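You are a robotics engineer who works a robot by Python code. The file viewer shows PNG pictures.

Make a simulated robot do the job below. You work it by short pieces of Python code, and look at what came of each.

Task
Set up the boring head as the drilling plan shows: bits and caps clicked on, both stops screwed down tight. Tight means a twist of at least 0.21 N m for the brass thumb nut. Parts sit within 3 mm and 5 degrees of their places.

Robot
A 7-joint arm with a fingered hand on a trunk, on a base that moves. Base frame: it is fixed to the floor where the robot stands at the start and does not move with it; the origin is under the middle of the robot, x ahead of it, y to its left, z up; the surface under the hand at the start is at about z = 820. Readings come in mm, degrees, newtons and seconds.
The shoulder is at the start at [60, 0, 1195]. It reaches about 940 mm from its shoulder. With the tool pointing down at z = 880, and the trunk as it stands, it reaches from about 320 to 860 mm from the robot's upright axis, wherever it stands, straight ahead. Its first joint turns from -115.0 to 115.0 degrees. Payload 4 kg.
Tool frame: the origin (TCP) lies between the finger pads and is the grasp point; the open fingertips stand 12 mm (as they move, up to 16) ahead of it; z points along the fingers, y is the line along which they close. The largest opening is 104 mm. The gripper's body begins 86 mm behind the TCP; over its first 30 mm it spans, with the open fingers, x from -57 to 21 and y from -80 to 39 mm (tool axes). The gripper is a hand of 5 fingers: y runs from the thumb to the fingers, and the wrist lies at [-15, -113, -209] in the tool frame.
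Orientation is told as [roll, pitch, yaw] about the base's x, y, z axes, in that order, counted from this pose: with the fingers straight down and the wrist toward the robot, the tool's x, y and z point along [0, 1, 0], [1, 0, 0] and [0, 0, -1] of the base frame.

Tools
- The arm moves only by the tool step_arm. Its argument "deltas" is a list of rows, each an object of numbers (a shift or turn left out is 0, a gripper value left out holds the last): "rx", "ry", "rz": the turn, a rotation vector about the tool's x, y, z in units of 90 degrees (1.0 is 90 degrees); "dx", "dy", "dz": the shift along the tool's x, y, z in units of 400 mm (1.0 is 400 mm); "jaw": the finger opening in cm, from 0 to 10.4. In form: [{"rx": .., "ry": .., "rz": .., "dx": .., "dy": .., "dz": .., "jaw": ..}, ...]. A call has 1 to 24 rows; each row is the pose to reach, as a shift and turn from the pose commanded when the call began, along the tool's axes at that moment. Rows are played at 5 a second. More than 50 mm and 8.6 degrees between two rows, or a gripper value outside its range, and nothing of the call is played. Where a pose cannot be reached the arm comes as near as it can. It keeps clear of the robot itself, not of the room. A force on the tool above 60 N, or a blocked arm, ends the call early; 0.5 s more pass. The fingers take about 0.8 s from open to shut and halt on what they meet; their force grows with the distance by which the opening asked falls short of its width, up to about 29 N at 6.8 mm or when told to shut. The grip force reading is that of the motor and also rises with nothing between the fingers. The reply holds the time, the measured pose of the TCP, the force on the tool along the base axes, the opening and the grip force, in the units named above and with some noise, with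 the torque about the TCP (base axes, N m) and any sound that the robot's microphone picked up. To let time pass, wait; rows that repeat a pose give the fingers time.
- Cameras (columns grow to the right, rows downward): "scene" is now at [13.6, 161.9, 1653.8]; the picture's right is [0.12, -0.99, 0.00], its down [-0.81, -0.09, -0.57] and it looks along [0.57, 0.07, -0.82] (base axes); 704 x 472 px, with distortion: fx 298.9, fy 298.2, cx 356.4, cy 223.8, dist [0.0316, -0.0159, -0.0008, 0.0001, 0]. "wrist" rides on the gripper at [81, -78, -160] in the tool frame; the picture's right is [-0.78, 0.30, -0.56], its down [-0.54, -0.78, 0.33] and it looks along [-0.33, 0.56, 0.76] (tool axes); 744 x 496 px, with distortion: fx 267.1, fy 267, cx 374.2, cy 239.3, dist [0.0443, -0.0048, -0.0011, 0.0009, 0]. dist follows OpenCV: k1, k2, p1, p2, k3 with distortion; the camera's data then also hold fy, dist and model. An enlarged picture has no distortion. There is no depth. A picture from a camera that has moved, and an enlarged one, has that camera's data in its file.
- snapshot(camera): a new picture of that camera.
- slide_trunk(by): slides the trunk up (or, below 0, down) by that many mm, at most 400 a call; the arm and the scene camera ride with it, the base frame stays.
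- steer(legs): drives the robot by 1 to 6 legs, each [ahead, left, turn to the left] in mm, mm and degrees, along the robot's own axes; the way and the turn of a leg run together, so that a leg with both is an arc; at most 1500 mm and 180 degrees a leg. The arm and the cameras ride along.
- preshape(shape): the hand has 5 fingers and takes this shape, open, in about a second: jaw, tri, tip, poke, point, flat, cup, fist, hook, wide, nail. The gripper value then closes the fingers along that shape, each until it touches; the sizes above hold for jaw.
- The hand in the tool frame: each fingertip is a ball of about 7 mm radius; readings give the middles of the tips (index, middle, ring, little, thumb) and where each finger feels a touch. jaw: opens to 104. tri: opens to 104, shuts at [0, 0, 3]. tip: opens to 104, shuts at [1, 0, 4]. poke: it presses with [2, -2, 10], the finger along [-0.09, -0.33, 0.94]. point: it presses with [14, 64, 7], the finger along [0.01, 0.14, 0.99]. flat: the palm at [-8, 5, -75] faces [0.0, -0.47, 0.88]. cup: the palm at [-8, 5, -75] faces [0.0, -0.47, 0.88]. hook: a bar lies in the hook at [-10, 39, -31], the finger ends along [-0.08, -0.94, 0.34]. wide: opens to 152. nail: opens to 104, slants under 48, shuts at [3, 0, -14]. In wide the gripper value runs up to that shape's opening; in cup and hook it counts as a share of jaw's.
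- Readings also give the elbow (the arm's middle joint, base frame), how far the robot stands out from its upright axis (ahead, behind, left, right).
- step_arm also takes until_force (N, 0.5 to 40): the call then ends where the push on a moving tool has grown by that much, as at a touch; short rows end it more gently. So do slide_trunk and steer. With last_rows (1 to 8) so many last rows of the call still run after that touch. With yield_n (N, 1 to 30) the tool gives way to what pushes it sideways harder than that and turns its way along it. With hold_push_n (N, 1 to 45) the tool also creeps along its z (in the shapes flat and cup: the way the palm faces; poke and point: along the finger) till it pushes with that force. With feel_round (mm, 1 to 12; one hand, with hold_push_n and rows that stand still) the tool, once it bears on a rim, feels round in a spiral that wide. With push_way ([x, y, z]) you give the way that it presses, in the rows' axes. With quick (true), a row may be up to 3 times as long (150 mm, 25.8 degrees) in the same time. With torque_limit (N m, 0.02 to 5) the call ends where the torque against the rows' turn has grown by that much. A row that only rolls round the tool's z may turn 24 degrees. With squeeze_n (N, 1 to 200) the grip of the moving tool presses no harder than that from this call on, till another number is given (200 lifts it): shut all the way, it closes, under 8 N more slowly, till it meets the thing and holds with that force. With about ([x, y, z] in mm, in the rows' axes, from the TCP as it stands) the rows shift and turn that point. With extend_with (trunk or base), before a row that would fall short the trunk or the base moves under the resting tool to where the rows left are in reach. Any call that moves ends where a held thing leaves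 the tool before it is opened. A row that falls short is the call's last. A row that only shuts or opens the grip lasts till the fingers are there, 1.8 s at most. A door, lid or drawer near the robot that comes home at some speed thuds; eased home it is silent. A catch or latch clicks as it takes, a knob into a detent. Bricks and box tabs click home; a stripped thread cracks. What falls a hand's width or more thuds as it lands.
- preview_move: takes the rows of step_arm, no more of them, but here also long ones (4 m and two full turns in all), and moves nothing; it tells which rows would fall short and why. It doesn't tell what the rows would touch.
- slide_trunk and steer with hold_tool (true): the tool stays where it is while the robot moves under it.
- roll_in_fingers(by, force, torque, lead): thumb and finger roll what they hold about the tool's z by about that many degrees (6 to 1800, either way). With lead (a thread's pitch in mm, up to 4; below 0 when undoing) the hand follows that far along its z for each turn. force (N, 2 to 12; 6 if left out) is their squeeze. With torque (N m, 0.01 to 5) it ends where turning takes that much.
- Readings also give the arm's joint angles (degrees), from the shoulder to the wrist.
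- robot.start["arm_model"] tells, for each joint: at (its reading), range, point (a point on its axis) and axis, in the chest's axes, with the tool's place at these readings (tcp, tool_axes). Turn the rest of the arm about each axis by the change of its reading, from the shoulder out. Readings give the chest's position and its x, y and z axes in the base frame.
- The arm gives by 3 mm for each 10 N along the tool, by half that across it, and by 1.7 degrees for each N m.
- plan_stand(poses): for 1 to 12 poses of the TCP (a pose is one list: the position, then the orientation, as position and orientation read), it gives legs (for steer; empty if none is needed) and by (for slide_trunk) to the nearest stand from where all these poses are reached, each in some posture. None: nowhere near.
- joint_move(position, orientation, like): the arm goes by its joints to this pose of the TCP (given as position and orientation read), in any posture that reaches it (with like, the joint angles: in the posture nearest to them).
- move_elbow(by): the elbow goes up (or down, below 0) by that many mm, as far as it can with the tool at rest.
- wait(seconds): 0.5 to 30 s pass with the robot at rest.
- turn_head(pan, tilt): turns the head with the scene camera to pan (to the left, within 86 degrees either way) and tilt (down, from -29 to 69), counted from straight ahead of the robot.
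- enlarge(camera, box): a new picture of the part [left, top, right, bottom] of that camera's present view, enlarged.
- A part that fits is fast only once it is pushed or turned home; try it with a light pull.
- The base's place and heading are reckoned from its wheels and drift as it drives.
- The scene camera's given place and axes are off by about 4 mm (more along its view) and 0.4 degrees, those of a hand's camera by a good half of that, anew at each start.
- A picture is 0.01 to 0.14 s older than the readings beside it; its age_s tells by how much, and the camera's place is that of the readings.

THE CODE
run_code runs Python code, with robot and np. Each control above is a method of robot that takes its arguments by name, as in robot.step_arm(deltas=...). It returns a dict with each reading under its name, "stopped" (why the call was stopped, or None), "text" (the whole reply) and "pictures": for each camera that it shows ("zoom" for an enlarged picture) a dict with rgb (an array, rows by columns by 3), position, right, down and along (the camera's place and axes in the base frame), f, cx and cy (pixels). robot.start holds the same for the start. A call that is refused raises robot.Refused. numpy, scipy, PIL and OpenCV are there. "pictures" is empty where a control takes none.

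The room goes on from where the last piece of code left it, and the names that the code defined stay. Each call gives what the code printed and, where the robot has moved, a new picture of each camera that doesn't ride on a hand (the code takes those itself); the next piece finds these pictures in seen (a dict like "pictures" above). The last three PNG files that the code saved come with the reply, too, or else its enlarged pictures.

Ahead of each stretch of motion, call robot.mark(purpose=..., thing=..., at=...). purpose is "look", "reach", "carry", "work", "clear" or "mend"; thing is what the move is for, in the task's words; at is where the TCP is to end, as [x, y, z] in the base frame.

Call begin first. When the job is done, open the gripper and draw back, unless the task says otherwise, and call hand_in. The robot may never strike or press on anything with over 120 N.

Request:
begin()

```text
The code runs in /workdir/runs/start0.
time: 0.0
position: [475.9, -72.0, 1165.3]
orientation: [0.0, -0.1, 0.0]
force: [-0.6, 0.6, 0.4]
torque: [-0.03, 0.02, 0.02]
finger_gap: 103.4
grip_force: 0.1
shape: jaw
fingertips: [[5.8, 58.1, 2.9], [-11.5, 58.7, 3.9], [-27.4, 59.1, -0.2], [-43.0, 57.2, -18.8], [0.0, -58.9, 2.1]]
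joint angles: [-0.5, 1.1, -17.1, 117.8, 22.8, 27.1, -33.7]
elbow: [66.8, -2.6, 1543.3]
trunk travel left (down, up): [-775.0, 215.0]
robot x, y, heading: [-0.4, -1.7, 0.0]
stands out: [551.0, 276.0, 276.0, 276.0]
chest position: [1.0, -0.6, 1194.4]
chest axes: [[1.0, 0.0, -0.0008], [0.0, 1.0, -0.0005], [0.0008, 0.0005, 1.0]]
head pan, tilt: [6.6, 55.0]
at 0 s; pictures: scene
```

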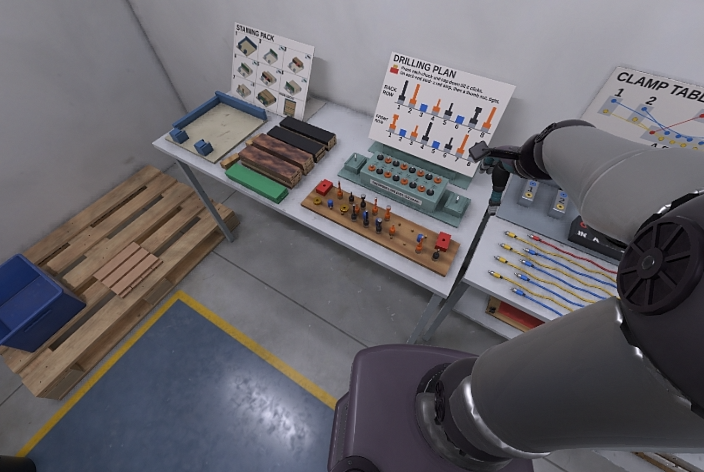

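```python
import cv2, json
from PIL import Image
print({k:(v if k!='pictures' else None) for k,v in robot.start.items()})
def save(p,name):
    Image.fromarray(p['rgb']).save(name)
r=robot.enlarge(camera='scene',box=[360,40,530,190]); save(r['pictures']['zoom'],'plan.png'); Z_plan=r['pictures']['zoom']
print({k:v for k,v in Z_plan.items() if k!='rgb'}, Z_plan['rgb'].shape)
r=robot.enlarge(camera='scene',box=[330,135,480,235]); save(r['pictures']['zoom'],'head.png'); Z_head=r['pictures']['zoom']
r=robot.enlarge(camera='scene',box=[295,170,470,285]); save(r['pictures']['zoom'],'tray.png'); Z_tray=r['pictures']['zoom']
print(r['text'])
```

```text
{'stopped': None, 'text': 'time: 0.0\nposition: [475.9, -72.0, 1165.3]\norientation: [0.0, -0.1, 0.0]\nforce: [-0.6, 0.6, 0.4]\ntorque: [-0.03, 0.02, 0.02]\nfinger_gap: 103.4\ngrip_force: 0.1\nshape: jaw\nfingertips: [[5.8, 58.1, 2.9], [-11.5, 58.7, 3.9], [-27.4, 59.1, -0.2], [-43.0, 57.2, -18.8], [0.0, -58.9, 2.1]]\njoint angles: [-0.5, 1.1, -17.1, 117.8, 22.8, 27.1, -33.7]\nelbow: [66.8, -2.6, 1543.3]\ntrunk travel left (down, up): [-775.0, 215.0]\nrobot x, y, heading: [-0.4, -1.7, 0.0]\nstands out: [551.0, 276.0, 276.0, 276.0]\nchest position: [1.0, -0.6, 1194.4]\nchest axes: [[1.0, 0.0, -0.0008], [0.0, 1.0, -0.0005], [0.0008, 0.0005, 1.0]]\nhead pan, tilt: [6.6, 55.0]', 'time': 0.0, 'position': [475.9, -72.0, 1165.3], 'orientation': [0.0, -0.1, 0.0], 'force': [-0.6, 0.6, 0.4], 'torque': [-0.03, 0.02, 0.02], 'finger_gap': 103.4, 'grip_force': 0.1, 'shape': 'jaw', 'fingertips': [[5.8, 58.1, 2.9], [-11.5, 58.7, 3.9], [-27.4, 59.1, -0.2], [-43.0, 57.2, -18.8], [0.0, -58.9, 2.1]], 'joint angles': [-0.5, 1.1, -17.1, 117.8, 22.8, 27.1, -33.7], 'elbow': [66.8, -2.6, 1543.3], 'trunk travel left (down, up)': [-775.0, 215.0], 'robot x,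 y, heading': [-0.4, -1.7, 0.0], 'stands out': [551.0, 276.0, 276.0, 276.0], 'chest position': [1.0, -0.6, 1194.4], 'chest axes': [[1.0, 0.0, -0.0008], [0.0, 1.0, -0.0005], [0.0008, 0.0005, 1.0]], 'head pan, tilt': [6.6, 55.0], 'pictures': None, 'arm_model': {'at': [-0.49, 1.12, -17.07, 117.8, 22.78, 27.1, -33.68], 'range': [[-112.0, 112.0], [-18.0, 155.0], [-147.0, 147.0], [2.0, 152.0], [-164.0, 164.0], [-115.0, 115.0], [-172.0, 172.0]], 'point': [[59.2, -0.5, -99.8], [59.1, -0.5, 0.2], [61.1, -0.6, 105.1], [65.7, -0.6, 350.1], [159.6, -28.9, 296.1], [359.3, -89.0, 181.3], [401.5, -88.9, 125.4]], 'axis': [[0.0008, 0.0005, -1.0], [-0.0085, 1.0, 0.0004], [0.0188, -0.0003, 0.9998], [0.2854, 0.9584, -0.0051], [0.8389, -0.2524, -0.4823], [0.4426, 0.832, 0.3345], [0.6025, 0.0004, -0.7981]], 'slides': [False, False, False, False, False, False, False], 'tcp': [472.9, -73.9, -27.8], 'tool_axes': [[0.0, 1.0, 0.0005], [1.0, 0.0, 0.0008], [0.0008, 0.0005, -1.0]]}}
{'position': array([  13.6,  161.9, 1653.8]), 'right': array([ 1.154e-01, -9.933e-01,  4.000e-04]), 'down': array([-0.8142, -0.0948, -0.5728]), 'along': array([ 0.569 ,  0.0658, -0.8197]), 'f': 951.6, 'cx': 72.5, 'cy': 580.1, 'age_s': 0.044} (474, 704, 3)
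4.04 times; it has an f, cx and cy of its own
at 0 s; pictures: plan.png, head.png, tray.png
```

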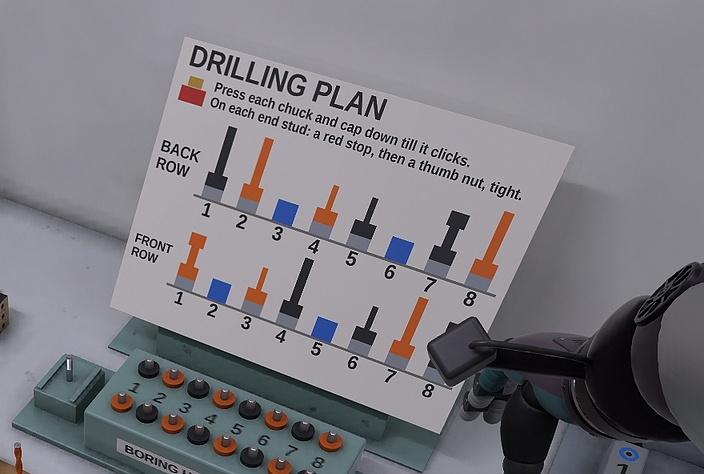

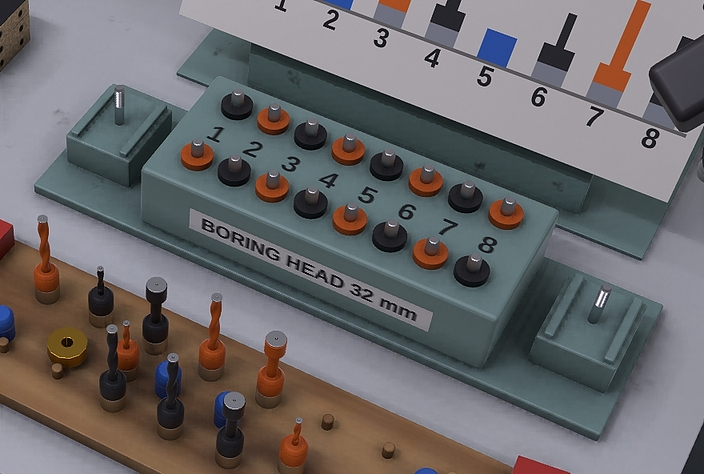

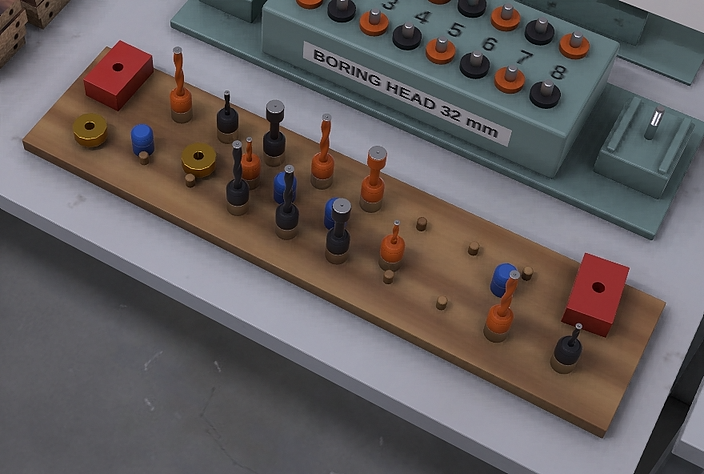

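```python
def zoom(box,name=None,cam='scene'):
    r=robot.enlarge(camera=cam,box=list(box)); p=r['pictures']['zoom']
    if name: save(p,name)
    return p
def ray(p,u,v):
    if 'dist' in p and p['dist'] is not None:
        K=np.array([[p['f'],0,p['cx']],[0,p.get('fy',p['f']),p['cy']],[0,0,1]])
        x,y=cv2.undistortPoints(np.array([[[u,v]]],float),K,np.array(p['dist'],float))[0,0]
    else:
        x=(u-p['cx'])/p['f']; y=(v-p['cy'])/p.get('fy',p['f'])
    d=np.array(p['along'])+x*np.array(p['right'])+y*np.array(p['down'])
    return np.array(p['position'],float),d/np.linalg.norm(d)
def hit(p,u,v,z):
    o,d=ray(p,u,v); return o+d*(z-o[2])/d[2]
def proj(p,P):
    P=np.atleast_2d(np.array(P,float))-np.array(p['position'])
    c=np.stack([P@np.array(p['right']),P@np.array(p['down']),P@np.array(p['along'])],1)
    x=c[:,0]/c[:,2]; y=c[:,1]/c[:,2]
    if 'dist' in p and p['dist'] is not None:
        k1,k2,p1,p2,k3=p['dist']; r2=x*x+y*y; rad=1+k1*r2+k2*r2**2+k3*r2**3
        x,y=x*rad+2*p1*x*y+p2*(r2+2*x*x), y*rad+p1*(r2+2*y*y)+2*p2*x*y
    return np.stack([p['f']*x+p['cx'],p.get('fy',p['f'])*y+p['cy']],1)
print({k:v for k,v in robot.start['pictures']['scene'].items() if k!='rgb'})
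Za=zoom([300,170,400,240],'a.png'); Zb=zoom([370,205,470,285],'b.png'); Zc=zoom([380,70,500,165],'c.png')
for nm,(u,v) in dict(a=(24,143),b=(605,431),c=(665,304),d=(108,47)).items(): print(nm,hit(Z_tray,u,v,835))
for nm,(u,v) in dict(a=(35,190),b=(598,436),c=(662,305)).items(): print(nm,hit(Z_head,u,v,826))
for nm,(u,v) in dict(b1=(237,104),b8=(506,213),f1=(197,155),f8=(471,271)).items(): print(nm,hit(Z_head,u,v,880))
S0=robot.start['pictures']['scene']
for u,v in [(152,144),(446,294),(494,175),(462,278)]: print(hit(S0,u,v,820))
```

```text
{'position': array([  13.6,  161.9, 1653.8]), 'right': array([ 1.154e-01, -9.933e-01,  4.000e-04]), 'down': array([-0.8142, -0.0948, -0.5728]), 'along': array([ 0.569 ,  0.0658, -0.8197]), 'f': 298.9, 'cx': 356.4, 'cy': 223.8, 'fy': 298.2, 'dist': array([ 0.0316, -0.0159, -0.0008,  0.0001,  0.    ]), 'model': 'radial', 'age_s': 0.044}
a [642.40200829 429.76864409 835.        ]
b [425.27189149 -56.49404838 835.        ]
c [ 541.41634282 -109.43615662  835.        ]
d [762.27509958 377.8657729  835.        ]
a [804.60114098 326.11104329 826.        ]
b [ 612.80301653 -107.93227484  826.        ]
c [ 740.77411061 -165.40458231  826.        ]
b1 [864.58101361 170.2810073  880.        ]
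b8 [770.33422009 -37.40309283 880.        ]
f1 [804.21315421 196.9473571  880.        ]
f8 [709.74466635 -10.04165818 880.        ]
[ 893.64070017 1111.53982566  820.        ]
[374.08452113 -59.25239914 820.        ]
[ 878.8508792  -266.08115473  820.        ]
[ 430.94924146 -109.71314311  820.        ]
at 0 s; pictures: a.png, b.png, c.png
```

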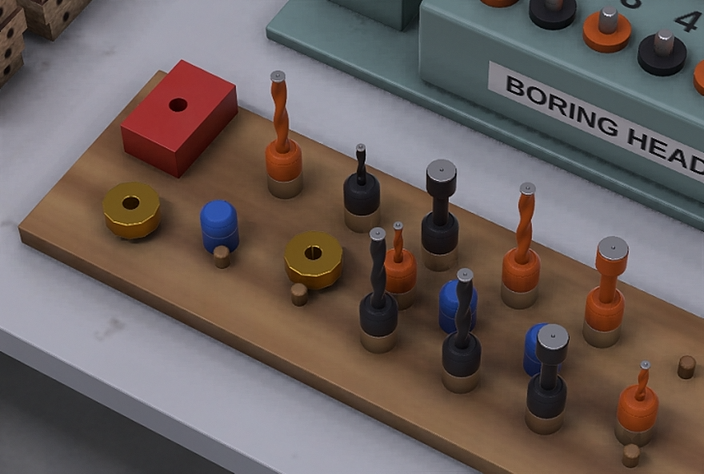

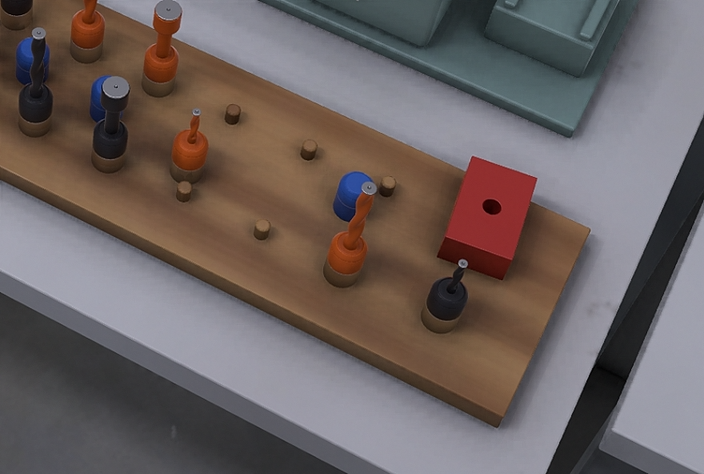

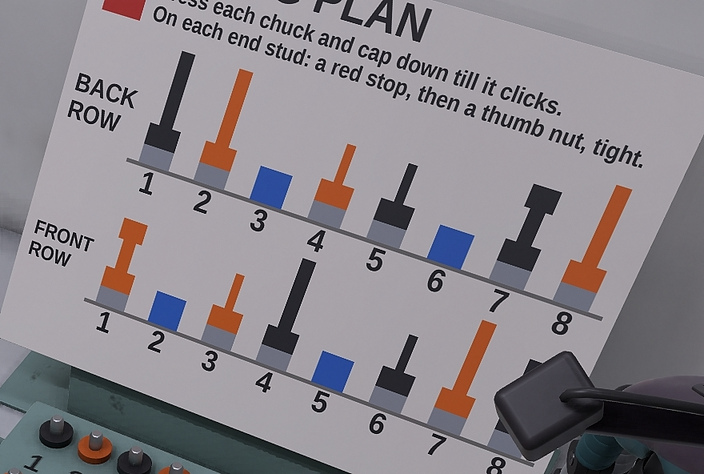

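```python
r=robot.snapshot(camera='wrist'); W0=r['pictures']['wrist']; save(W0,'w.png'); print({k:v for k,v in W0.items() if k!='rgb'})
# keep several close views from the first stand for later triangulation
V0={}
for nm,box in dict(hl=[335,140,435,207],hr=[385,165,485,232],tl=[298,172,398,239],tm=[335,190,435,257],tr=[375,210,475,277]).items():
    V0[nm]=zoom(box)
save(V0['hl'],'a.png'); save(V0['hr'],'b.png')
import inspect
print([m for m in dir(robot) if not m.startswith('_')])
print(robot.plan_stand(poses=[[860,290,900,0,0,-24],[690,-110,900,0,0,-24],[470,-20,870,0,0,-24],[650,380,860,0,0,-24]]))
```

```text
{'position': array([ 397.2,    8.3, 1326.2]), 'right': array([ 0.2973, -0.7753,  0.5573]), 'down': array([-0.7769, -0.5358, -0.3308]), 'along': array([ 0.5551, -0.3345, -0.7616]), 'f': 267.1, 'cx': 374.2, 'cy': 239.3, 'fy': 267.0, 'dist': array([ 0.0443, -0.0048, -0.0011,  0.0009,  0.    ]), 'model': 'radial', 'age_s': 0.021}
['Refused', 'start']
{'stopped': None, 'text': 'legs: [[150.0, 225.0, 0.0]]\nby: 0.0', 'legs': [[150.0, 225.0, 0.0]], 'by': 0.0, 'pictures': {}}
at 0 s; pictures: scene, w.png, a.png, b.png
```

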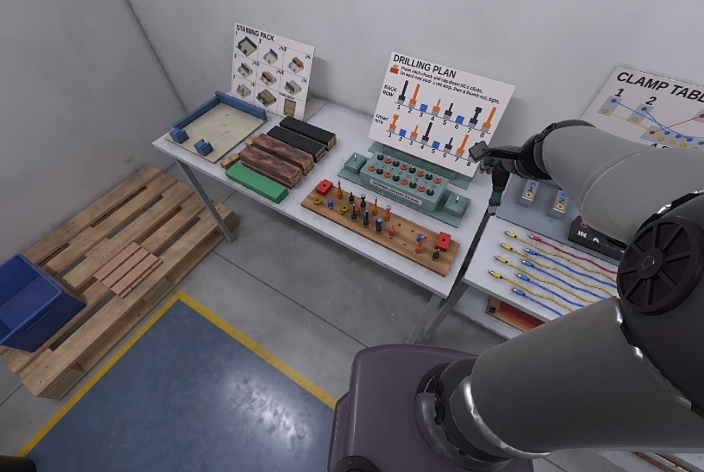

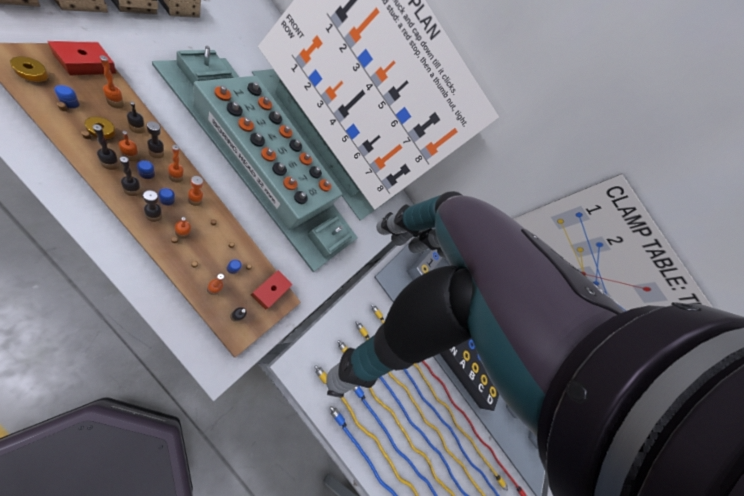

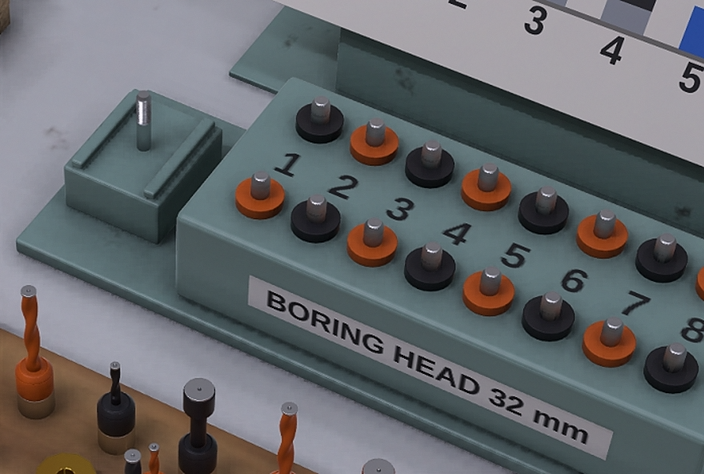

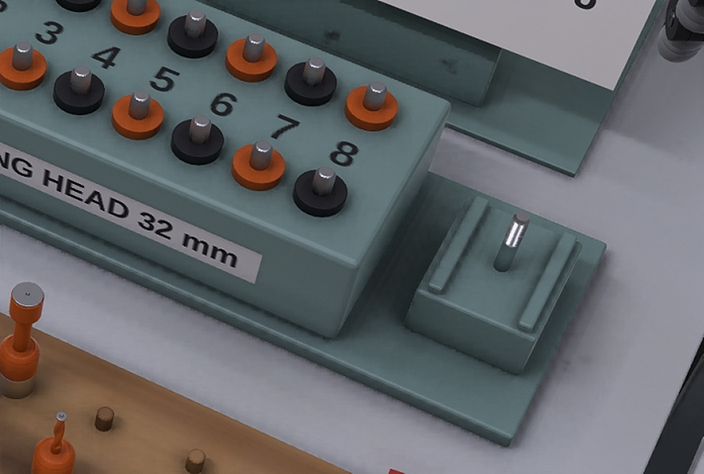

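```python
W1=zoom([150,40,370,275],'a.png','wrist'); W2=zoom([0,35,230,225],'b.png','wrist'); W3=zoom([120,175,320,360],'c.png','wrist')
print(W1['rgb'].shape, W1['f'])
```

```text
(500, 744, 3) 580.1
at 0 s; pictures: a.png, b.png, c.png
```

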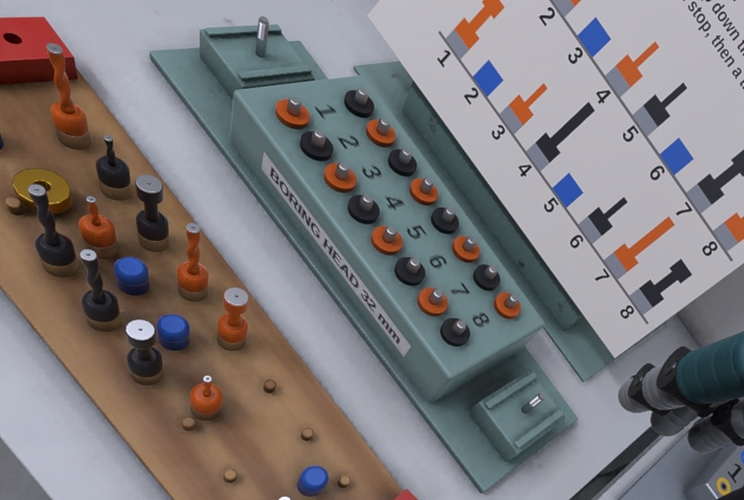

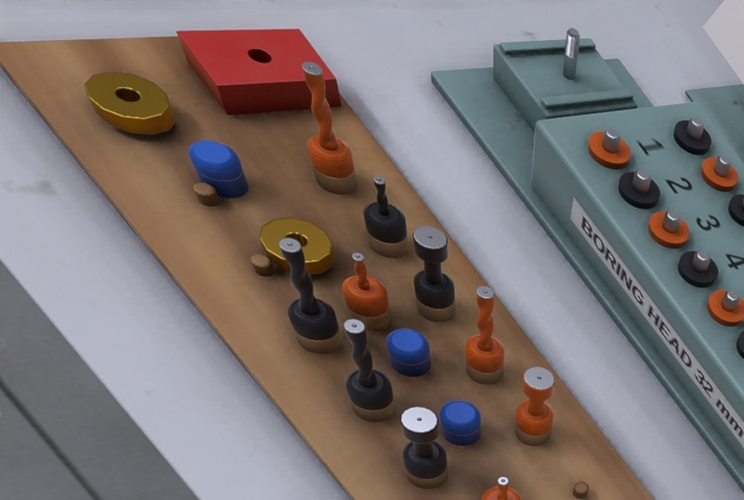

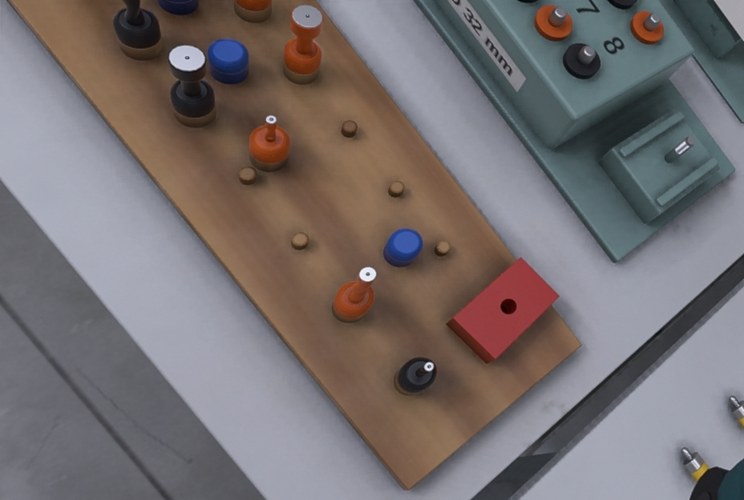

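```python
def tri(obs):
    A=np.zeros((3,3)); b=np.zeros(3); rs=[]
    for p,u,v in obs:
        o,d=ray(p,u,v); M=np.eye(3)-np.outer(d,d); A+=M; b+=M@o; rs.append((o,M))
    X=np.linalg.solve(A,b)
    return X,max(np.linalg.norm(M@(X-o)) for o,M in rs)
ang=np.radians(-24.3); n_=np.array([np.cos(ang),np.sin(ang),0]); t_=np.array([-np.sin(ang),np.cos(ang),0])
def nt(X): return np.round([X@n_,X@t_,X[2]],1)
pts={
'OL1 top':[(Za,278,76),(W2,312,68)],
'BS1 top':[(Za,361,147),(W2,379,181)],
'BF1 top':[(Za,441,169),(W2,430,237)],
'OL2 top':[(Za,528,188),(W2,485,292)],
'OF top':[(Za,613,247),(W2,539,378)],
'OS1 top':[(Za,398,226),(W2,358,257)],
'BL1 top':[(Za,377,233),(W2,290,245)],
'BL2 top':[(Za,465,275),(W2,354,326)],
'BF2 top':[(Za,553,336),(W2,419,419)],
'OS2 top':[(Zb,196,112),(W3,271,120)],
'OL3 top':[(Zb,369,188),(W3,367,274)],
'BS2 top':[(Zb,463,264),(W3,429,367)],
'cap1 top':[(Za,218,209),(W2,213,152)],
'cap4 top':[(Zb,357,183),(W3,405,241)],
'nut1':[(Za,131,203),(W2,128,95)],
'nut2':[(Za,313,253),(W2,297,240)],
'stopL':[(Za,178,105),(W2,259,56)],
'stopR':[(Zb,492,207),(W3,508,306)],
'peg a':[(Zb,233,109),(W3,349,127)],
'peg b':[(Zb,310,145),(W3,396,187)],
'peg c':[(Zb,388,182),(W3,443,247)],
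'peg d':[(Zb,262,225),(W3,300,240)],
'peg e':[(Zb,184,187),(W3,247,174)],
'tray c1':[(Zb,590,229),(W3,582,345)],
'tray c2':[(Zb,501,418),(W3,408,488)],
'studL top':[(V0['hl'],143,95),(W2,572,32)],
'studL base':[(V0['hl'],144,147),(W2,569,76)],
'studR top':[(V0['hr'],521,218),(W3,688,142)],
'studR base':[(V0['hr'],503,266),(W3,671,158)],
'f1':[(V0['hl'],261,176),(W1,295,102)],
'b1':[(V0['hl'],321,102),(W1,363,92)],
'f8':[(V0['hr'],326,173),(W1,461,324)],
'b8':[(V0['hr'],378,88),(W1,515,298)],
'plate c':[(V0['hr'],510,441),(W3,620,259)],
'plate c2':[(V0['hr'],606,244),(W3,735,170)],
'plan TR':[(Z_plan,575,146),(W0,498,117)],
'plan BR':[(Z_plan,440,434),(W0,374,209)],
}
T0={}
for k,o in pts.items():
    X,e=tri(o); T0[k]=X; print(k,np.round(X,1),nt(X),round(e,1))
```

```text
OL1 top [692.4 298.7 912.7] [508.2 557.1 912.7] 1.7
BS1 top [674.  254.9 885.6] [509.4 509.6 885.6] 2.2
BF1 top [654.  212.7 897.8] [508.5 463.  897.8] 2.2
OL2 top [634.1 169.3 913.4] [508.3 415.3 913.4] 1.9
OF top [614.4 126.2 899.1] [508.1 367.9 899.1] 2.2
OS1 top [626.2 230.6 885.6] [475.8 467.9 885.6] 1.9
BL1 top [598.4 237.3 913.4] [447.8 462.5 913.4] 2.1
BL2 top [578.6 194.  913.8] [447.5 414.9 913.8] 1.9
BF2 top [559.  150.9 899.8] [447.4 367.5 899.8] 2.0
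OS2 top [556.4 106.9 887.4] [463.1 326.4 887.4] 2.3
OL3 top [499.8  22.  917.7] [446.4 225.8 917.7] 2.1
BS2 top [477.8 -29.1 891.7] [447.4 170.1 891.7] 2.3
cap1 top [650.7 325.6 854.7] [459.1 564.6 854.7] 2.4
cap4 top [541.3  17.3 858.7] [486.2 238.5 858.7] 2.1
nut1 [657.4 373.1 845.3] [445.6 610.6 845.3] 2.0
nut2 [636.3 275.1 844.8] [466.7 512.6 844.8] 2.0
stopL [722.4 359.8 850.5] [510.4 625.2 850.5] 2.0
stopR [535.6 -54.  857.6] [510.4 171.2 857.6] 2.0
peg a [593.3  82.9 841.6] [506.6 319.7 841.6] 2.6
peg b [573.3  40.2 843.3] [505.9 272.5 843.3] 2.2
peg c [553.9  -2.5 843.5] [505.8 225.6 843.5] 2.4
peg d [519.2  64.6 841.7] [446.6 272.6 841.7] 2.7
peg e [538.7 107.6 841.1] [446.7 319.8 841.1] 2.6
tray c1 [ 541.4 -111.9  837.2] [539.5 120.8 837.2] 2.5
tray c2 [425.9 -59.4 832.3] [412.6 121.1 832.3] 2.3
studL top [859.4 264.  889.5] [674.6 594.3 889.5] 1.6
studL base [861.  263.7 851.4] [676.2 594.6 851.4] 1.5
studR top [682.4 -99.1 904.5] [662.8 190.5 904.5] 2.1
studR base [ 694.5 -105.2  855.3] [676.2 189.9 855.3] 2.3
f1 [795.5 196.2 899.6] [644.3 506.2 899.6] 1.9
b1 [857.2 170.2 897. ] [711.3 507.9 897. ] 1.2
f8 [703.1 -10.1 900.1] [645.  280.1 900.1] 1.7
b8 [771.9 -39.3 889.6] [719.7 281.8 889.6] 1.6
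plate c [ 616.8 -113.1  819.3] [608.7 150.8 819.3] 2.7
plate c2 [ 727.6 -162.1  841.1] [729.8 151.7 841.1] 2.2
plan TR [ 933.5 -220.9 1140.7] [ 941.7  182.8 1140.7] 1.0
plan BR [ 783.8 -155.2  890.7] [778.2 181.2 890.7] 0.8
at 0 s; pictures: none, as the robot has not moved
```

```python
th=np.radians(-24.3); D=(370*t_+5*n_)[:2]-np.array([-0.4,-1.7])
c,s=np.cos(-th/2),np.sin(-th/2); v=np.array([[c,-s],[s,c]])@D/(np.sin(th/2)/(th/2)); print(v)
robot.mark(purpose='reach',thing='boring head and its parts tray',at=[float(D[0]+476*n_[0]-72*t_[0]),float(D[1]+476*n_[1]-72*t_[1]),1165.0])
r=robot.steer(legs=[[float(v[0]),float(v[1]),-24.3]]); print(r['text'])
r=robot.snapshot(camera='wrist'); Wb=r['pictures']['wrist']; save(Wb,'w.png')
```

```text
[ 83.41959197 365.13617771]
time: 2.7
position: [560.1, 75.7, 1166.8]
orientation: [-0.1, 0.0, -24.4]
force: [-0.5, -0.4, -0.4]
torque: [0.04, 0.02, 0.0]
finger_gap: 103.4
grip_force: 0.1
shape: jaw
fingertips: [[5.8, 58.1, 2.9], [-11.5, 58.7, 3.9], [-27.4, 59.1, -0.2], [-43.0, 57.2, -18.8], [0.0, -58.9, 2.1]]
joint angles: [-0.5, 1.1, -17.1, 117.8, 22.6, 27.2, -33.5]
elbow: [215.1, 307.7, 1542.2]
trunk travel left (down, up): [-775.0, 215.0]
robot x, y, heading: [156.7, 336.4, -24.5]
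stands out: [551.0, 276.0, 276.0, 276.0]
chest position: [159.2, 337.3, 1194.2]
chest axes: [[0.9108, -0.4128, -0.0008], [0.4128, 0.9108, -0.0006], [0.001, 0.0002, 1.0]]
head pan, tilt: [6.6, 55.0]
at 3 s; pictures: scene, w.png
```

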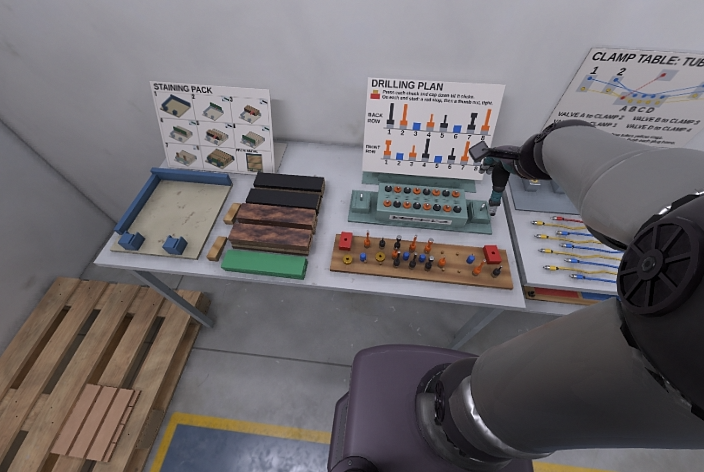

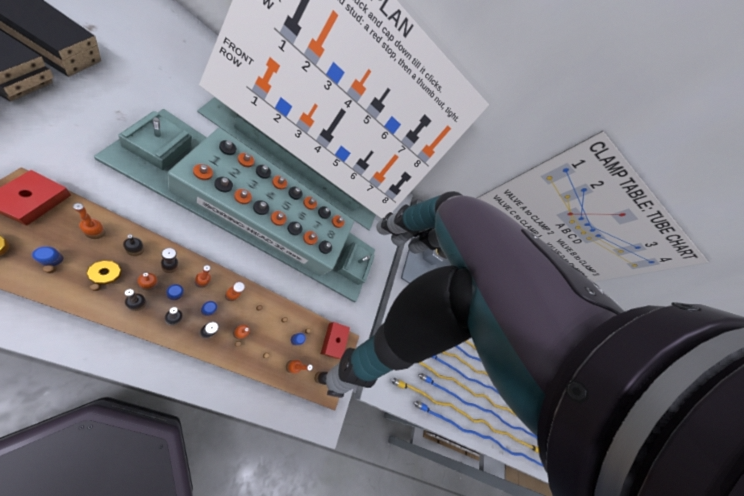

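```python
V1={}
for nm,box in dict(hl=[343,172,433,232],hr=[410,175,500,235],tl=[328,222,418,282],tm=[380,226,470,286],tr=[428,232,518,292]).items():
    V1[nm]=zoom(box)
def stack(ps,name,axis=0):
    Image.fromarray(np.concatenate([p['rgb'] if isinstance(p,dict) else p for p in ps],axis)).save(name)
save(V1['hl'],'a.png'); save(V1['hr'],'b.png'); save(V1['tl'],'c.png')
```

```text
at 3 s; pictures: a.png, b.png, c.png
```

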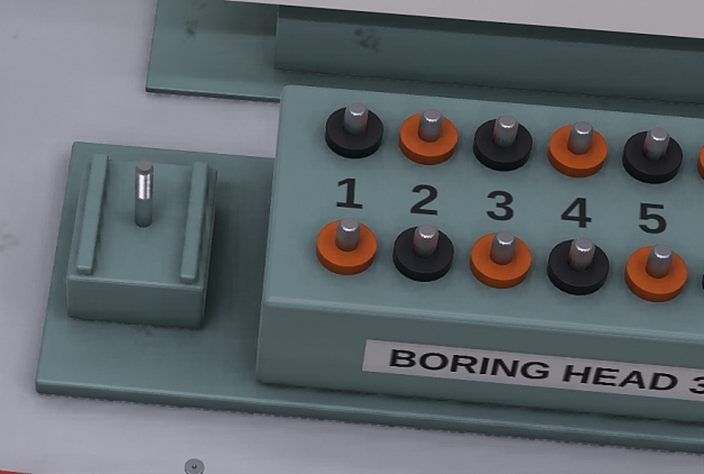

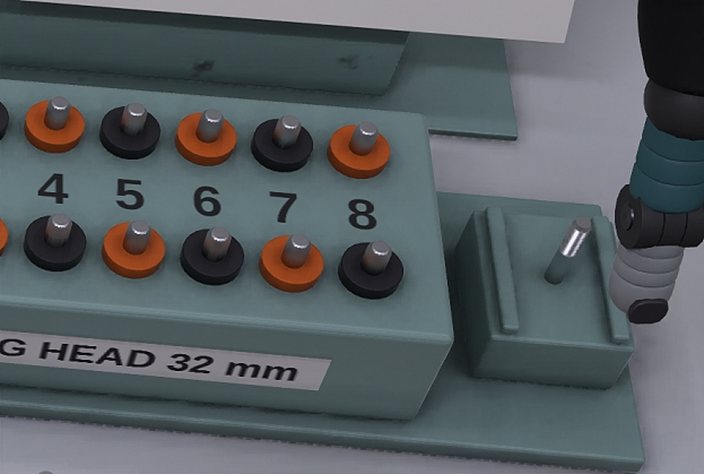

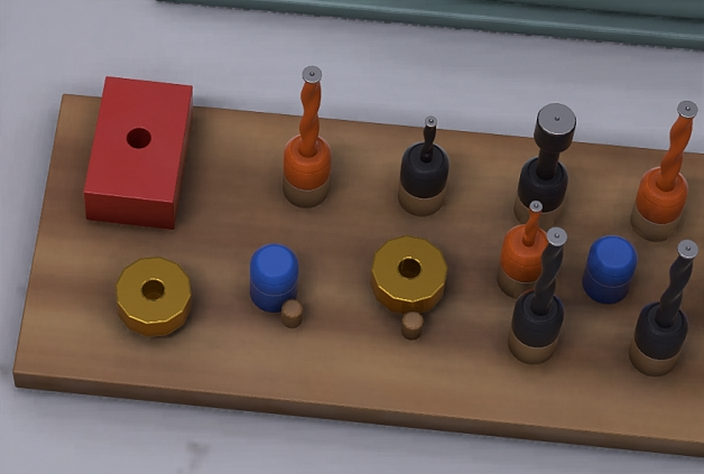

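```python
X1={}
for nm,box in dict(hl=[110,100,290,220],hr=[220,160,400,290],tl=[0,165,220,315],tr=[170,260,360,400]).items():
    X1[nm]=zoom(box,cam='wrist')
save(V1['tr'],'a.png'); save(X1['hl'],'b.png'); save(X1['hr'],'c.png')
```

```text
at 3 s; pictures: a.png, b.png, c.png
```

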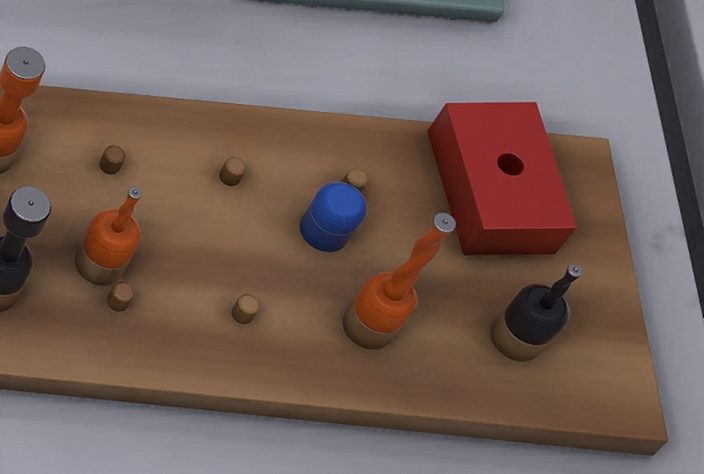

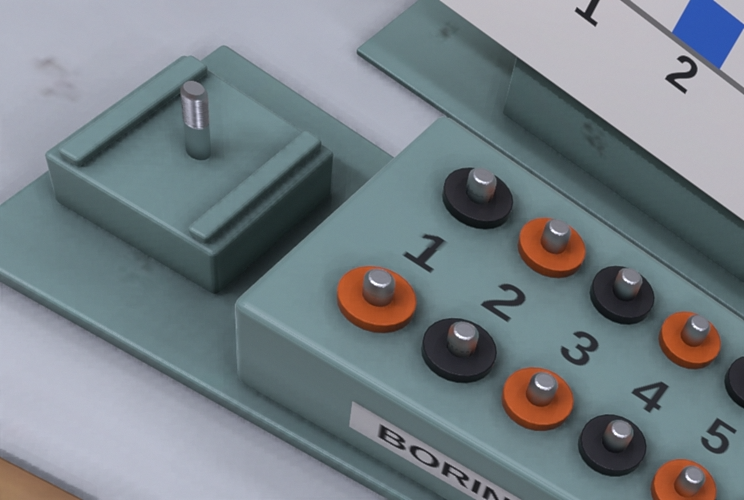

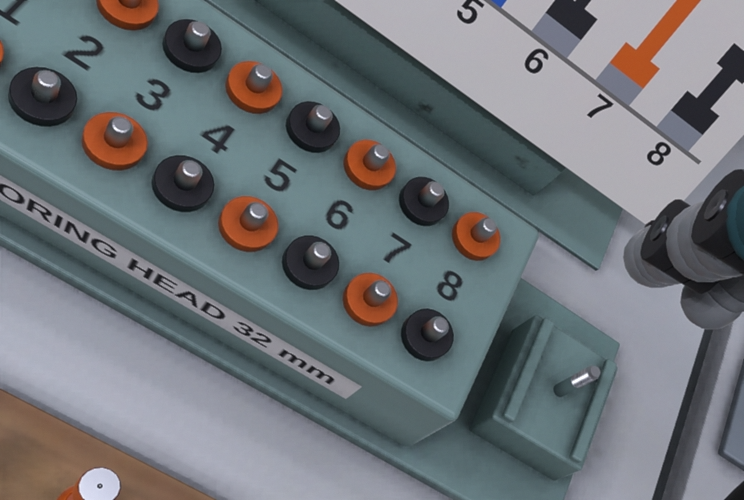

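```python
save(X1['tl'],'a.png'); save(X1['tr'],'b.png'); save(V1['tm'],'c.png')
```

```text
at 3 s; pictures: a.png, b.png, c.png
```

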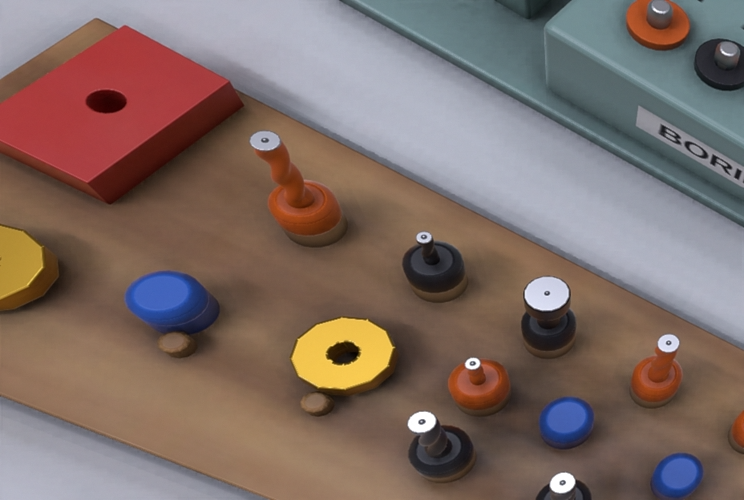

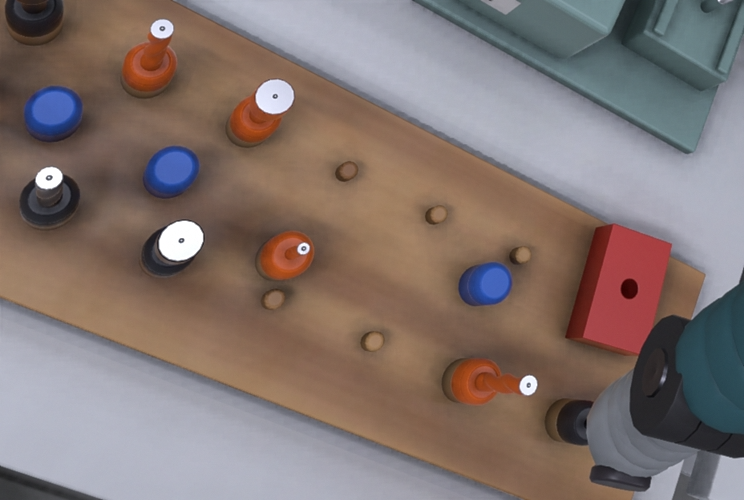

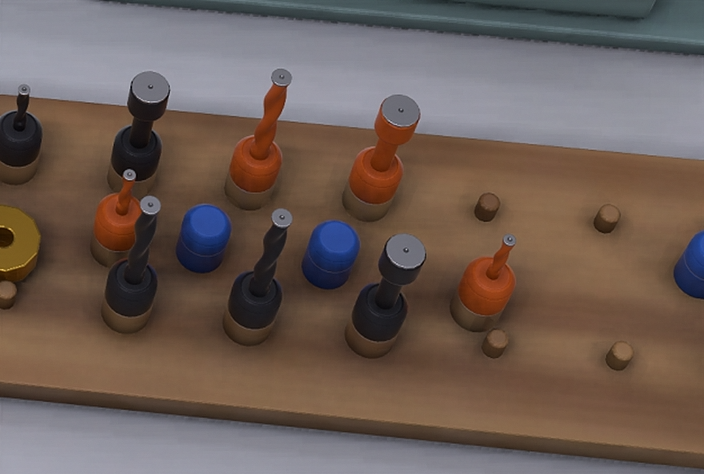

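```python
from scipy.optimize import least_squares
from scipy.spatial.transform import Rotation as Rot
OBS=[]  # (name, picture, u, v, cam, stand)
def add(p,cam,stand,d,sig=1.0):
    for k,(u,v) in d.items(): OBS.append((k,p,u,v,cam,stand,sig))
add(Za,'s',0,dict(OL1=(278,76),BS1=(361,147),BF1=(441,169),OL2=(528,188),OF=(613,247),OS1=(398,226),BL1=(377,233),BL2=(465,275),BF2=(553,336),nut1=(131,203),nut2=(313,253),stopL=(178,105)))
add(Zb,'s',0,dict(OS2=(196,112),OL3=(369,188),BS2=(463,264),stopR=(492,207),OF=(168,10),BF2=(116,87)))
add(W2,'w',0,dict(OL1=(312,68),BS1=(379,181),BF1=(430,237),OL2=(485,292),OF=(539,378),OS1=(358,257),BL1=(290,245),BL2=(354,326),BF2=(419,419),nut1=(128,95),nut2=(297,240),stopL=(259,56),studL=(572,32)))
add(W3,'w',0,dict(OS2=(271,120),OL3=(367,274),BS2=(429,367),stopR=(508,306),OF=(307,16),BF2=(187,58),studR=(688,142)))
add(V0['hl'],'s',0,dict(studL=(143,95),f1=(261,176),f2=(317,200),f3=(374,224),f4=(432,248),f5=(492,272),f6=(552,298),f7=(614,323),f8=(677,349),b1=(321,102),b2=(376,124),b3=(432,146),b4=(489,169),b5=(547,193),b6=(606,216),b7=(666,240)),1.5)
add(V0['hr'],'s',0,dict(studR=(521,218),f8=(326,173),b8=(378,88)),1.5)
add(W1,'w',0,dict(f1=(295,102),b1=(363,92),f8=(461,324),b8=(515,298)),1.5)
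add(V1['hl'],'s',1,dict(studL=(144,166),f1=(348,224),f2=(426,230),f3=(504,237),f4=(582,243),f5=(661,250),b1=(357,108),b2=(431,114),b3=(506,120),b4=(582,126),b5=(657,133)),1.5)
add(V1['hr'],'s',1,dict(studR=(583,224),f4=(60,219),f5=(139,226),f6=(219,232),f7=(299,239),f8=(380,246),b4=(59,102),b5=(136,108),b6=(212,114),b7=(290,121),b8=(368,127)),1.5)
add(V1['tl'],'s',1,dict(OL1=(312,74),BS1=(431,121),BF1=(557,118),OL2=(687,108),OS1=(536,206),BL1=(557,236),BL2=(688,248),nut1=(153,289),nut2=(410,267),stopL=(139,137),cap1=(274,258),cap2=(613,250)))
add(V1['tm'],'s',1,dict(BS1=(24,90),BF1=(150,87),OL2=(281,77),OF=(400,110),OS1=(129,175),BL1=(150,205),BL2=(281,217),BF2=(406,250),OS2=(510,240),cap2=(206,219),cap3=(335,235)))
add(V1['tr'],'s',1,dict(OF=(26,62),BF2=(31,203),OS2=(135,193),OL3=(445,222),BS2=(574,271),stopR=(510,163),cap4=(342,198)))
add(X1['hl'],'w',1,dict(studL=(194,90),f1=(380,279),f2=(464,331),f3=(544,381),f4=(621,429),f5=(694,475),b1=(483,177),b2=(558,228),b3=(631,276),b4=(701,323)),1.5)
add(X1['hr'],'w',1,dict(studR=(595,373),f2=(46,78),f3=(120,125),f4=(190,168),f5=(257,210),f6=(321,250),f7=(382,288),f8=(440,324),b3=(199,29),b4=(262,72),b5=(323,112),b6=(380,152),b7=(435,189),b8=(488,224)),1.5)
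add(X1['tl'],'w',1,dict(OL1=(265,141),BS1=(424,237),BF1=(547,293),OL2=(669,343),OS1=(473,364),BL1=(422,421),BL2=(563,482),nut2=(343,353),stopL=(106,101),cap1=(163,293),cap2=(568,417),cap3=(680,471)))
add(X1['tr'],'w',1,dict(OL2=(162,28),OF=(275,96),BL2=(49,177),BF2=(181,240),OS2=(303,249),OL3=(528,385),stopR=(629,288),cap2=(54,108),cap3=(175,166),cap4=(492,283)))
def campose(p,d,odo=None):
    R=np.stack([p['right'],p['down'],p['along']],1); U,_,Vt=np.linalg.svd(R); R=U@Vt
    o=np.array(p['position'],float)+R@d[:3]; R=R@Rot.from_rotvec(np.radians(d[3:6])).as_matrix()
    if odo is not None:
        Q=Rot.from_euler('z',odo[2],degrees=True).as_matrix(); o=Q@o+np.array([odo[0],odo[1],0]); R=Q@R
    q=dict(p); q['position']=o; q['right'],q['down'],q['along']=R.T
    return q
names=sorted({o[0] for o in OBS}); 
init={k:tri([(o[1],o[2],o[3]) for o in OBS if o[0]==k])[0] for k in names}
groups=[['OL1','OL2','OL3','BL1','BL2'],['BS1','BS2','OS1','OS2'],['BF1','BF2','OF'],['cap1','cap2','cap3','cap4'],['nut1','nut2'],['stopL','stopR'],['studL','studR']]
free=[k for k in names if not (k[0] in 'fb' and k[1:].isdigit())]
def unpack(x):
    ds,dw,odo,hd,e0=x[:6],x[6:12],x[12:15],x[15:20],x[20:32]
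    P={k:x[32+3*i:35+3*i] for i,k in enumerate(free)}
    a=np.radians(hd[3]); n=np.array([np.cos(a),np.sin(a),0]); t=np.array([-np.sin(a),np.cos(a),0])
    for i in range(8):
        P['f%d'%(i+1)]=hd[:3]+t*32*(3.5-i)-n*hd[4]/2; P['b%d'%(i+1)]=hd[:3]+t*32*(3.5-i)+n*hd[4]/2
    return ds,dw,odo,hd,e0,P
def res(x):
    ds,dw,odo,hd,e0,P=unpack(x); out=[]; cache={}
    for k,p,u,v,cam,st,sig in OBS:
        if id(p) not in cache: cache[id(p)]=campose(p,ds if cam=='s' else dw+e0[6*st:6*st+6],odo if st==0 else None)
        out+=list((proj(cache[id(p)],P[k])[0]-[u,v])/sig)
    out+=list(ds/[3,3,5,.3,.3,.3])+list(dw/[1.7,1.7,2.7,.2,.2,.2])+list(odo/[8,8,.6])+list(e0/([.4,.4,.4,.07,.07,.07]*2))
    for g in groups:
        z=np.array([P[k][2] for k in g]); out+=list((z-z.mean())/0.2)
    return np.array(out)
x0=np.concatenate([np.zeros(15),list((init['f1']+init['b8'])/2)+[-24.3,64],np.zeros(12)]+[init[k] for k in free])
sol=least_squares(res,x0,loss='soft_l1'); ds,dw,odo,hd,e0,P=unpack(sol.x)
np.set_printoptions(precision=2,suppress=True,linewidth=150)
print('rms',np.sqrt(np.mean(sol.fun**2)),'ds',ds,'dw',dw,'odo',odo,'hd',hd,e0)
ang=np.radians(hd[3]); n_=np.array([np.cos(ang),np.sin(ang),0]); t_=np.array([-np.sin(ang),np.cos(ang),0])
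for k in free+['f1','b1','f8','b8']: print(k,np.round(P[k],1),nt(P[k]))
cov=np.linalg.inv(sol.jac.T@sol.jac); print(np.sqrt(np.diag(cov))[:20])
for i,o in enumerate(OBS):
    if np.abs(sol.fun[2*i:2*i+2]).max()>1.8: print(o[0],o[4],o[5],sol.fun[2*i:2*i+2])
```

```text
rms 0.4265043698110849 ds [ 1.51  0.96 -1.11  0.06  0.03  0.03] dw [-0.26 -0.47 -0.2   0.23 -0.    0.25] odo [-0.06 -1.57  0.1 ] hd [773.16  78.78 907.95 -24.14  63.96] [ 0.02  0.15 -0.22 -0.03 -0.02 -0.   -0.04 -0.18  0.22  0.05  0.02  0.02]
BF1 [650.9 210.6 903.9] [507.9 458.4 903.9]
BF2 [557.8 149.5 903.9] [447.9 364.5 903.9]
BL1 [596.3 235.1 918.6] [448.  458.4 918.6]
BL2 [577.1 192.3 918.6] [448.  411.5 918.6]
BS1 [671.4 252.9 891.3] [509.3 505.3 891.3]
BS2 [478.7 -29.8 891.2] [449.  168.6 891.2]
OF [612.4 125.  903.9] [507.8 364.6 903.9]
OL1 [689.2 296.1 918.6] [507.8 552.1 918.6]
OL2 [631.8 167.8 918.6] [507.9 411.5 918.6]
OL3 [500.1  21.2 918.6] [447.7 223.9 918.6]
OS1 [623.9 228.6 891.3] [475.8 463.8 891.3]
OS2 [555.2 105.8 891.3] [463.4 323.6 891.3]
cap1 [648.8 323.3 860. ] [459.8 560.4 860. ]
cap2 [612.1 197.2 860. ] [477.9 430.3 860. ]
cap3 [590.8 152.9 860. ] [476.6 381.2 860. ]
cap4 [541.8  16.9 860. ] [487.5 237.  860. ]
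nut1 [655.2 370.6 851.1] [446.4 606.1 851.1]
nut2 [633.8 272.8 851.1] [466.8 508.1 851.1]
stopL [719.6 357.1 857. ] [510.7 620.2 857. ]
stopR [537.1 -54.9 857. ] [512.6 169.5 857. ]
studL [853.1 261.1 898.1] [671.7 587.2 898.1]
studR [ 689.3 -102.4  898.1] [670.9 188.5 898.1]
f1 [789.8 194.1 908. ] [641.4 500.1 908. ]
b1 [848.1 167.9 908. ] [705.3 500.1 908. ]
f8 [698.2 -10.4 908. ] [641.4 276.1 908. ]
b8 [756.5 -36.5 908. ] [705.3 276.1 908. ]
[2.23 2.12 2.48 0.12 0.14 0.19 1.6  1.63 2.38 0.17 0.13 0.18 1.12 1.38 0.06 2.09 2.27 2.36 0.24 0.27]
at 3 s; pictures: none, as the robot has not moved
```

```python
def cs(p,st=1): return campose(p,ds,odo if st==0 else None)
def cw(p,st=1): return campose(p,dw,odo if st==0 else None)
def T(name,*obs):
    X,e=tri(obs); print(name,nt(X),round(e,1)); return X
T('tray FR',(cs(V1['tr']),666,441),(cs(Zb,0),501,418),(cw(W3,0),408,488))
T('tray BR',(cs(V1['tr']),608,139),(cs(Zb,0),590,229),(cw(W3,0),582,345),(cw(X1['tr']),705,273))
T('tray BL',(cs(V1['tl']),63,95),(cs(Za,0),161,70),(cw(X1['tl']),96,19))
T('tray FL',(cs(V1['tl']),13,372),(cs(Za,0),19,229))
print('stopR corners',[nt(hit(cs(V1['tr']),u,v,857)) for u,v in [(446,103),(537,103),(575,228),(481,228)]])
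print('stopL corners',[nt(hit(cs(V1['tl']),u,v,857)) for u,v in [(106,77),(193,85),(176,202),(84,193)]])
T('stopL bottom',(cs(V1['tl']),173,227),(cs(Za,0),179,176))
T('studL base',(cs(V1['hl']),143,221),(cw(X1['hl']),198,152),(cs(V0['hl'],0),144,147))
T('studR base',(cs(V1['hr']),554,277),(cw(X1['hr']),562,390),(cs(V0['hr'],0),503,266))
T('blockL FL',(cs(V1['hl']),66,276),(cw(X1['hl']),46,156),(cs(V0['hl'],0),64,167))
T('blockL FR',(cs(V1['hl']),205,287),(cw(X1['hl']),214,254),(cs(V0['hl'],0),158,205))
T('railL1 front',(cs(V1['hl']),85,268),(cw(X1['hl']),69,156),(cs(V0['hl'],0),79,163))
T('railL2 front',(cs(V1['hl']),188,276),(cw(X1['hl']),199,234),(cs(V0['hl'],0),151,192))
T('railL1 back',(cs(V1['hl']),100,156),(cw(X1['hl']),198,60))
T('railL2 back',(cs(V1['hl']),200,164),(cw(X1['hl']),313,136))
T('head FL',(cs(V1['hl']),266,301),(cw(X1['hl']),237,303),(cs(V0['hl'],0),178,214))
T('head BL',(cs(V1['hl']),284,86),(cw(X1['hl']),443,118),(cs(V0['hl'],0),292,78))
T('collar f1',(cs(V1['hl']),346,245),(cw(X1['hl']),376,296),(cs(V0['hl'],0),260,195))
T('collar f3',(cs(V1['hl']),501,258),(cw(X1['hl']),538,396),(cs(V0['hl'],0),372,242))
S1=seen['scene']
T('plan TL',(cs(S1),368,78),(cs(Z_plan,0),185,37))
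T('plan TR',(cs(S1),505,84),(cs(Z_plan,0),575,146),(cw(Wb),490,104))
T('plan BL',(cs(S1),362,171),(cs(Z_plan,0),110,306),(cw(Wb),199,85))
# overlay vertical scales on a bit, a cap and a nut
def overlay(p,items,name,scale=2):
    im=cv2.resize(p['rgb'],None,fx=scale,fy=scale,interpolation=cv2.INTER_CUBIC)
    for C,rad,col in items:
        a=np.linspace(0,2*np.pi,40); pts=np.array(C)+rad*np.stack([np.cos(a),np.sin(a),0*a],1)
        uv=(proj(p,pts)+0.5)*scale-0.5
        cv2.polylines(im,[np.int32(np.round(uv*16))],False,col,1,cv2.LINE_AA,4)
    Image.fromarray(im).save(name)
def at(k,z): return np.array([P[k][0],P[k][1],z])
it=[]
for k in ['OL1','BS1','BF1']: it+=[(at(k,839),10,(0,255,0)),(at(k,851),10,(0,255,255)),(at(k,865),10,(255,255,0))]
it+=[(at('cap1',839),10,(0,255,0)),(at('cap1',860),8,(0,255,255)),(at('nut1',851),15,(0,255,0)),(at('nut1',839),15,(0,255,255))]
overlay(cs(V1['tl']),it,'a.png')
it=[]
for k in ['f1','f3','b2']: it+=[(at(k,908),4,(0,255,0)),(at(k,896),12,(0,255,255)),(at(k,891),12,(255,255,0))]
overlay(cs(V1['hl']),it,'b.png')
```

```text
tray FR [414.2 119.3 832.3] 0.9
tray BR [542.5 118.8 834.5] 0.6
tray BL [541.9 656.3 834.7] 1.1
tray FL [414.8 657.5 830.9] 0.2
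stopR corners [array([537.4, 190.5, 857. ]), array([541.4, 155. , 857. ]), array([486.6, 149.2, 857. ]), array([482.6, 184.7, 857. ])]
stopL corners [array([537.9, 637.2, 857. ]), array([538. , 601.4, 857. ]), array([482.5, 601.6, 857. ]), array([482.6, 638.2, 857. ])]
stopL bottom [483.4 603.2 836.3] 0.4
studL base [672.5 587.4 860.5] 0.4
studR base [672.2 187.4 861.9] 0.8
blockL FL [638.9 617.1 858.8] 0.8
blockL FR [637.4 557.3 862.5] 0.1
railL1 front [640.4 609.1 864.6] 0.8
railL2 front [640.8 564.6 864.8] 0.9
railL1 back [704.9 610.2 864.3] 0.4
railL2 back [705.1 565.5 864. ] 0.2
head FL [611.4 530.6 890.8] 0.7
head BL [733.  531.2 888.1] 0.6
collar f1 [640.5 499.8 895.5] 0.5
collar f3 [640.4 435.8 895.7] 0.3
plan TL [ 934.3  596.8 1144.4] 0.9
plan TR [ 935.5  179.  1147. ] 2.0
plan BL [785.  596.6 887. ] 0.6
at 3 s; pictures: a.png, b.png
```

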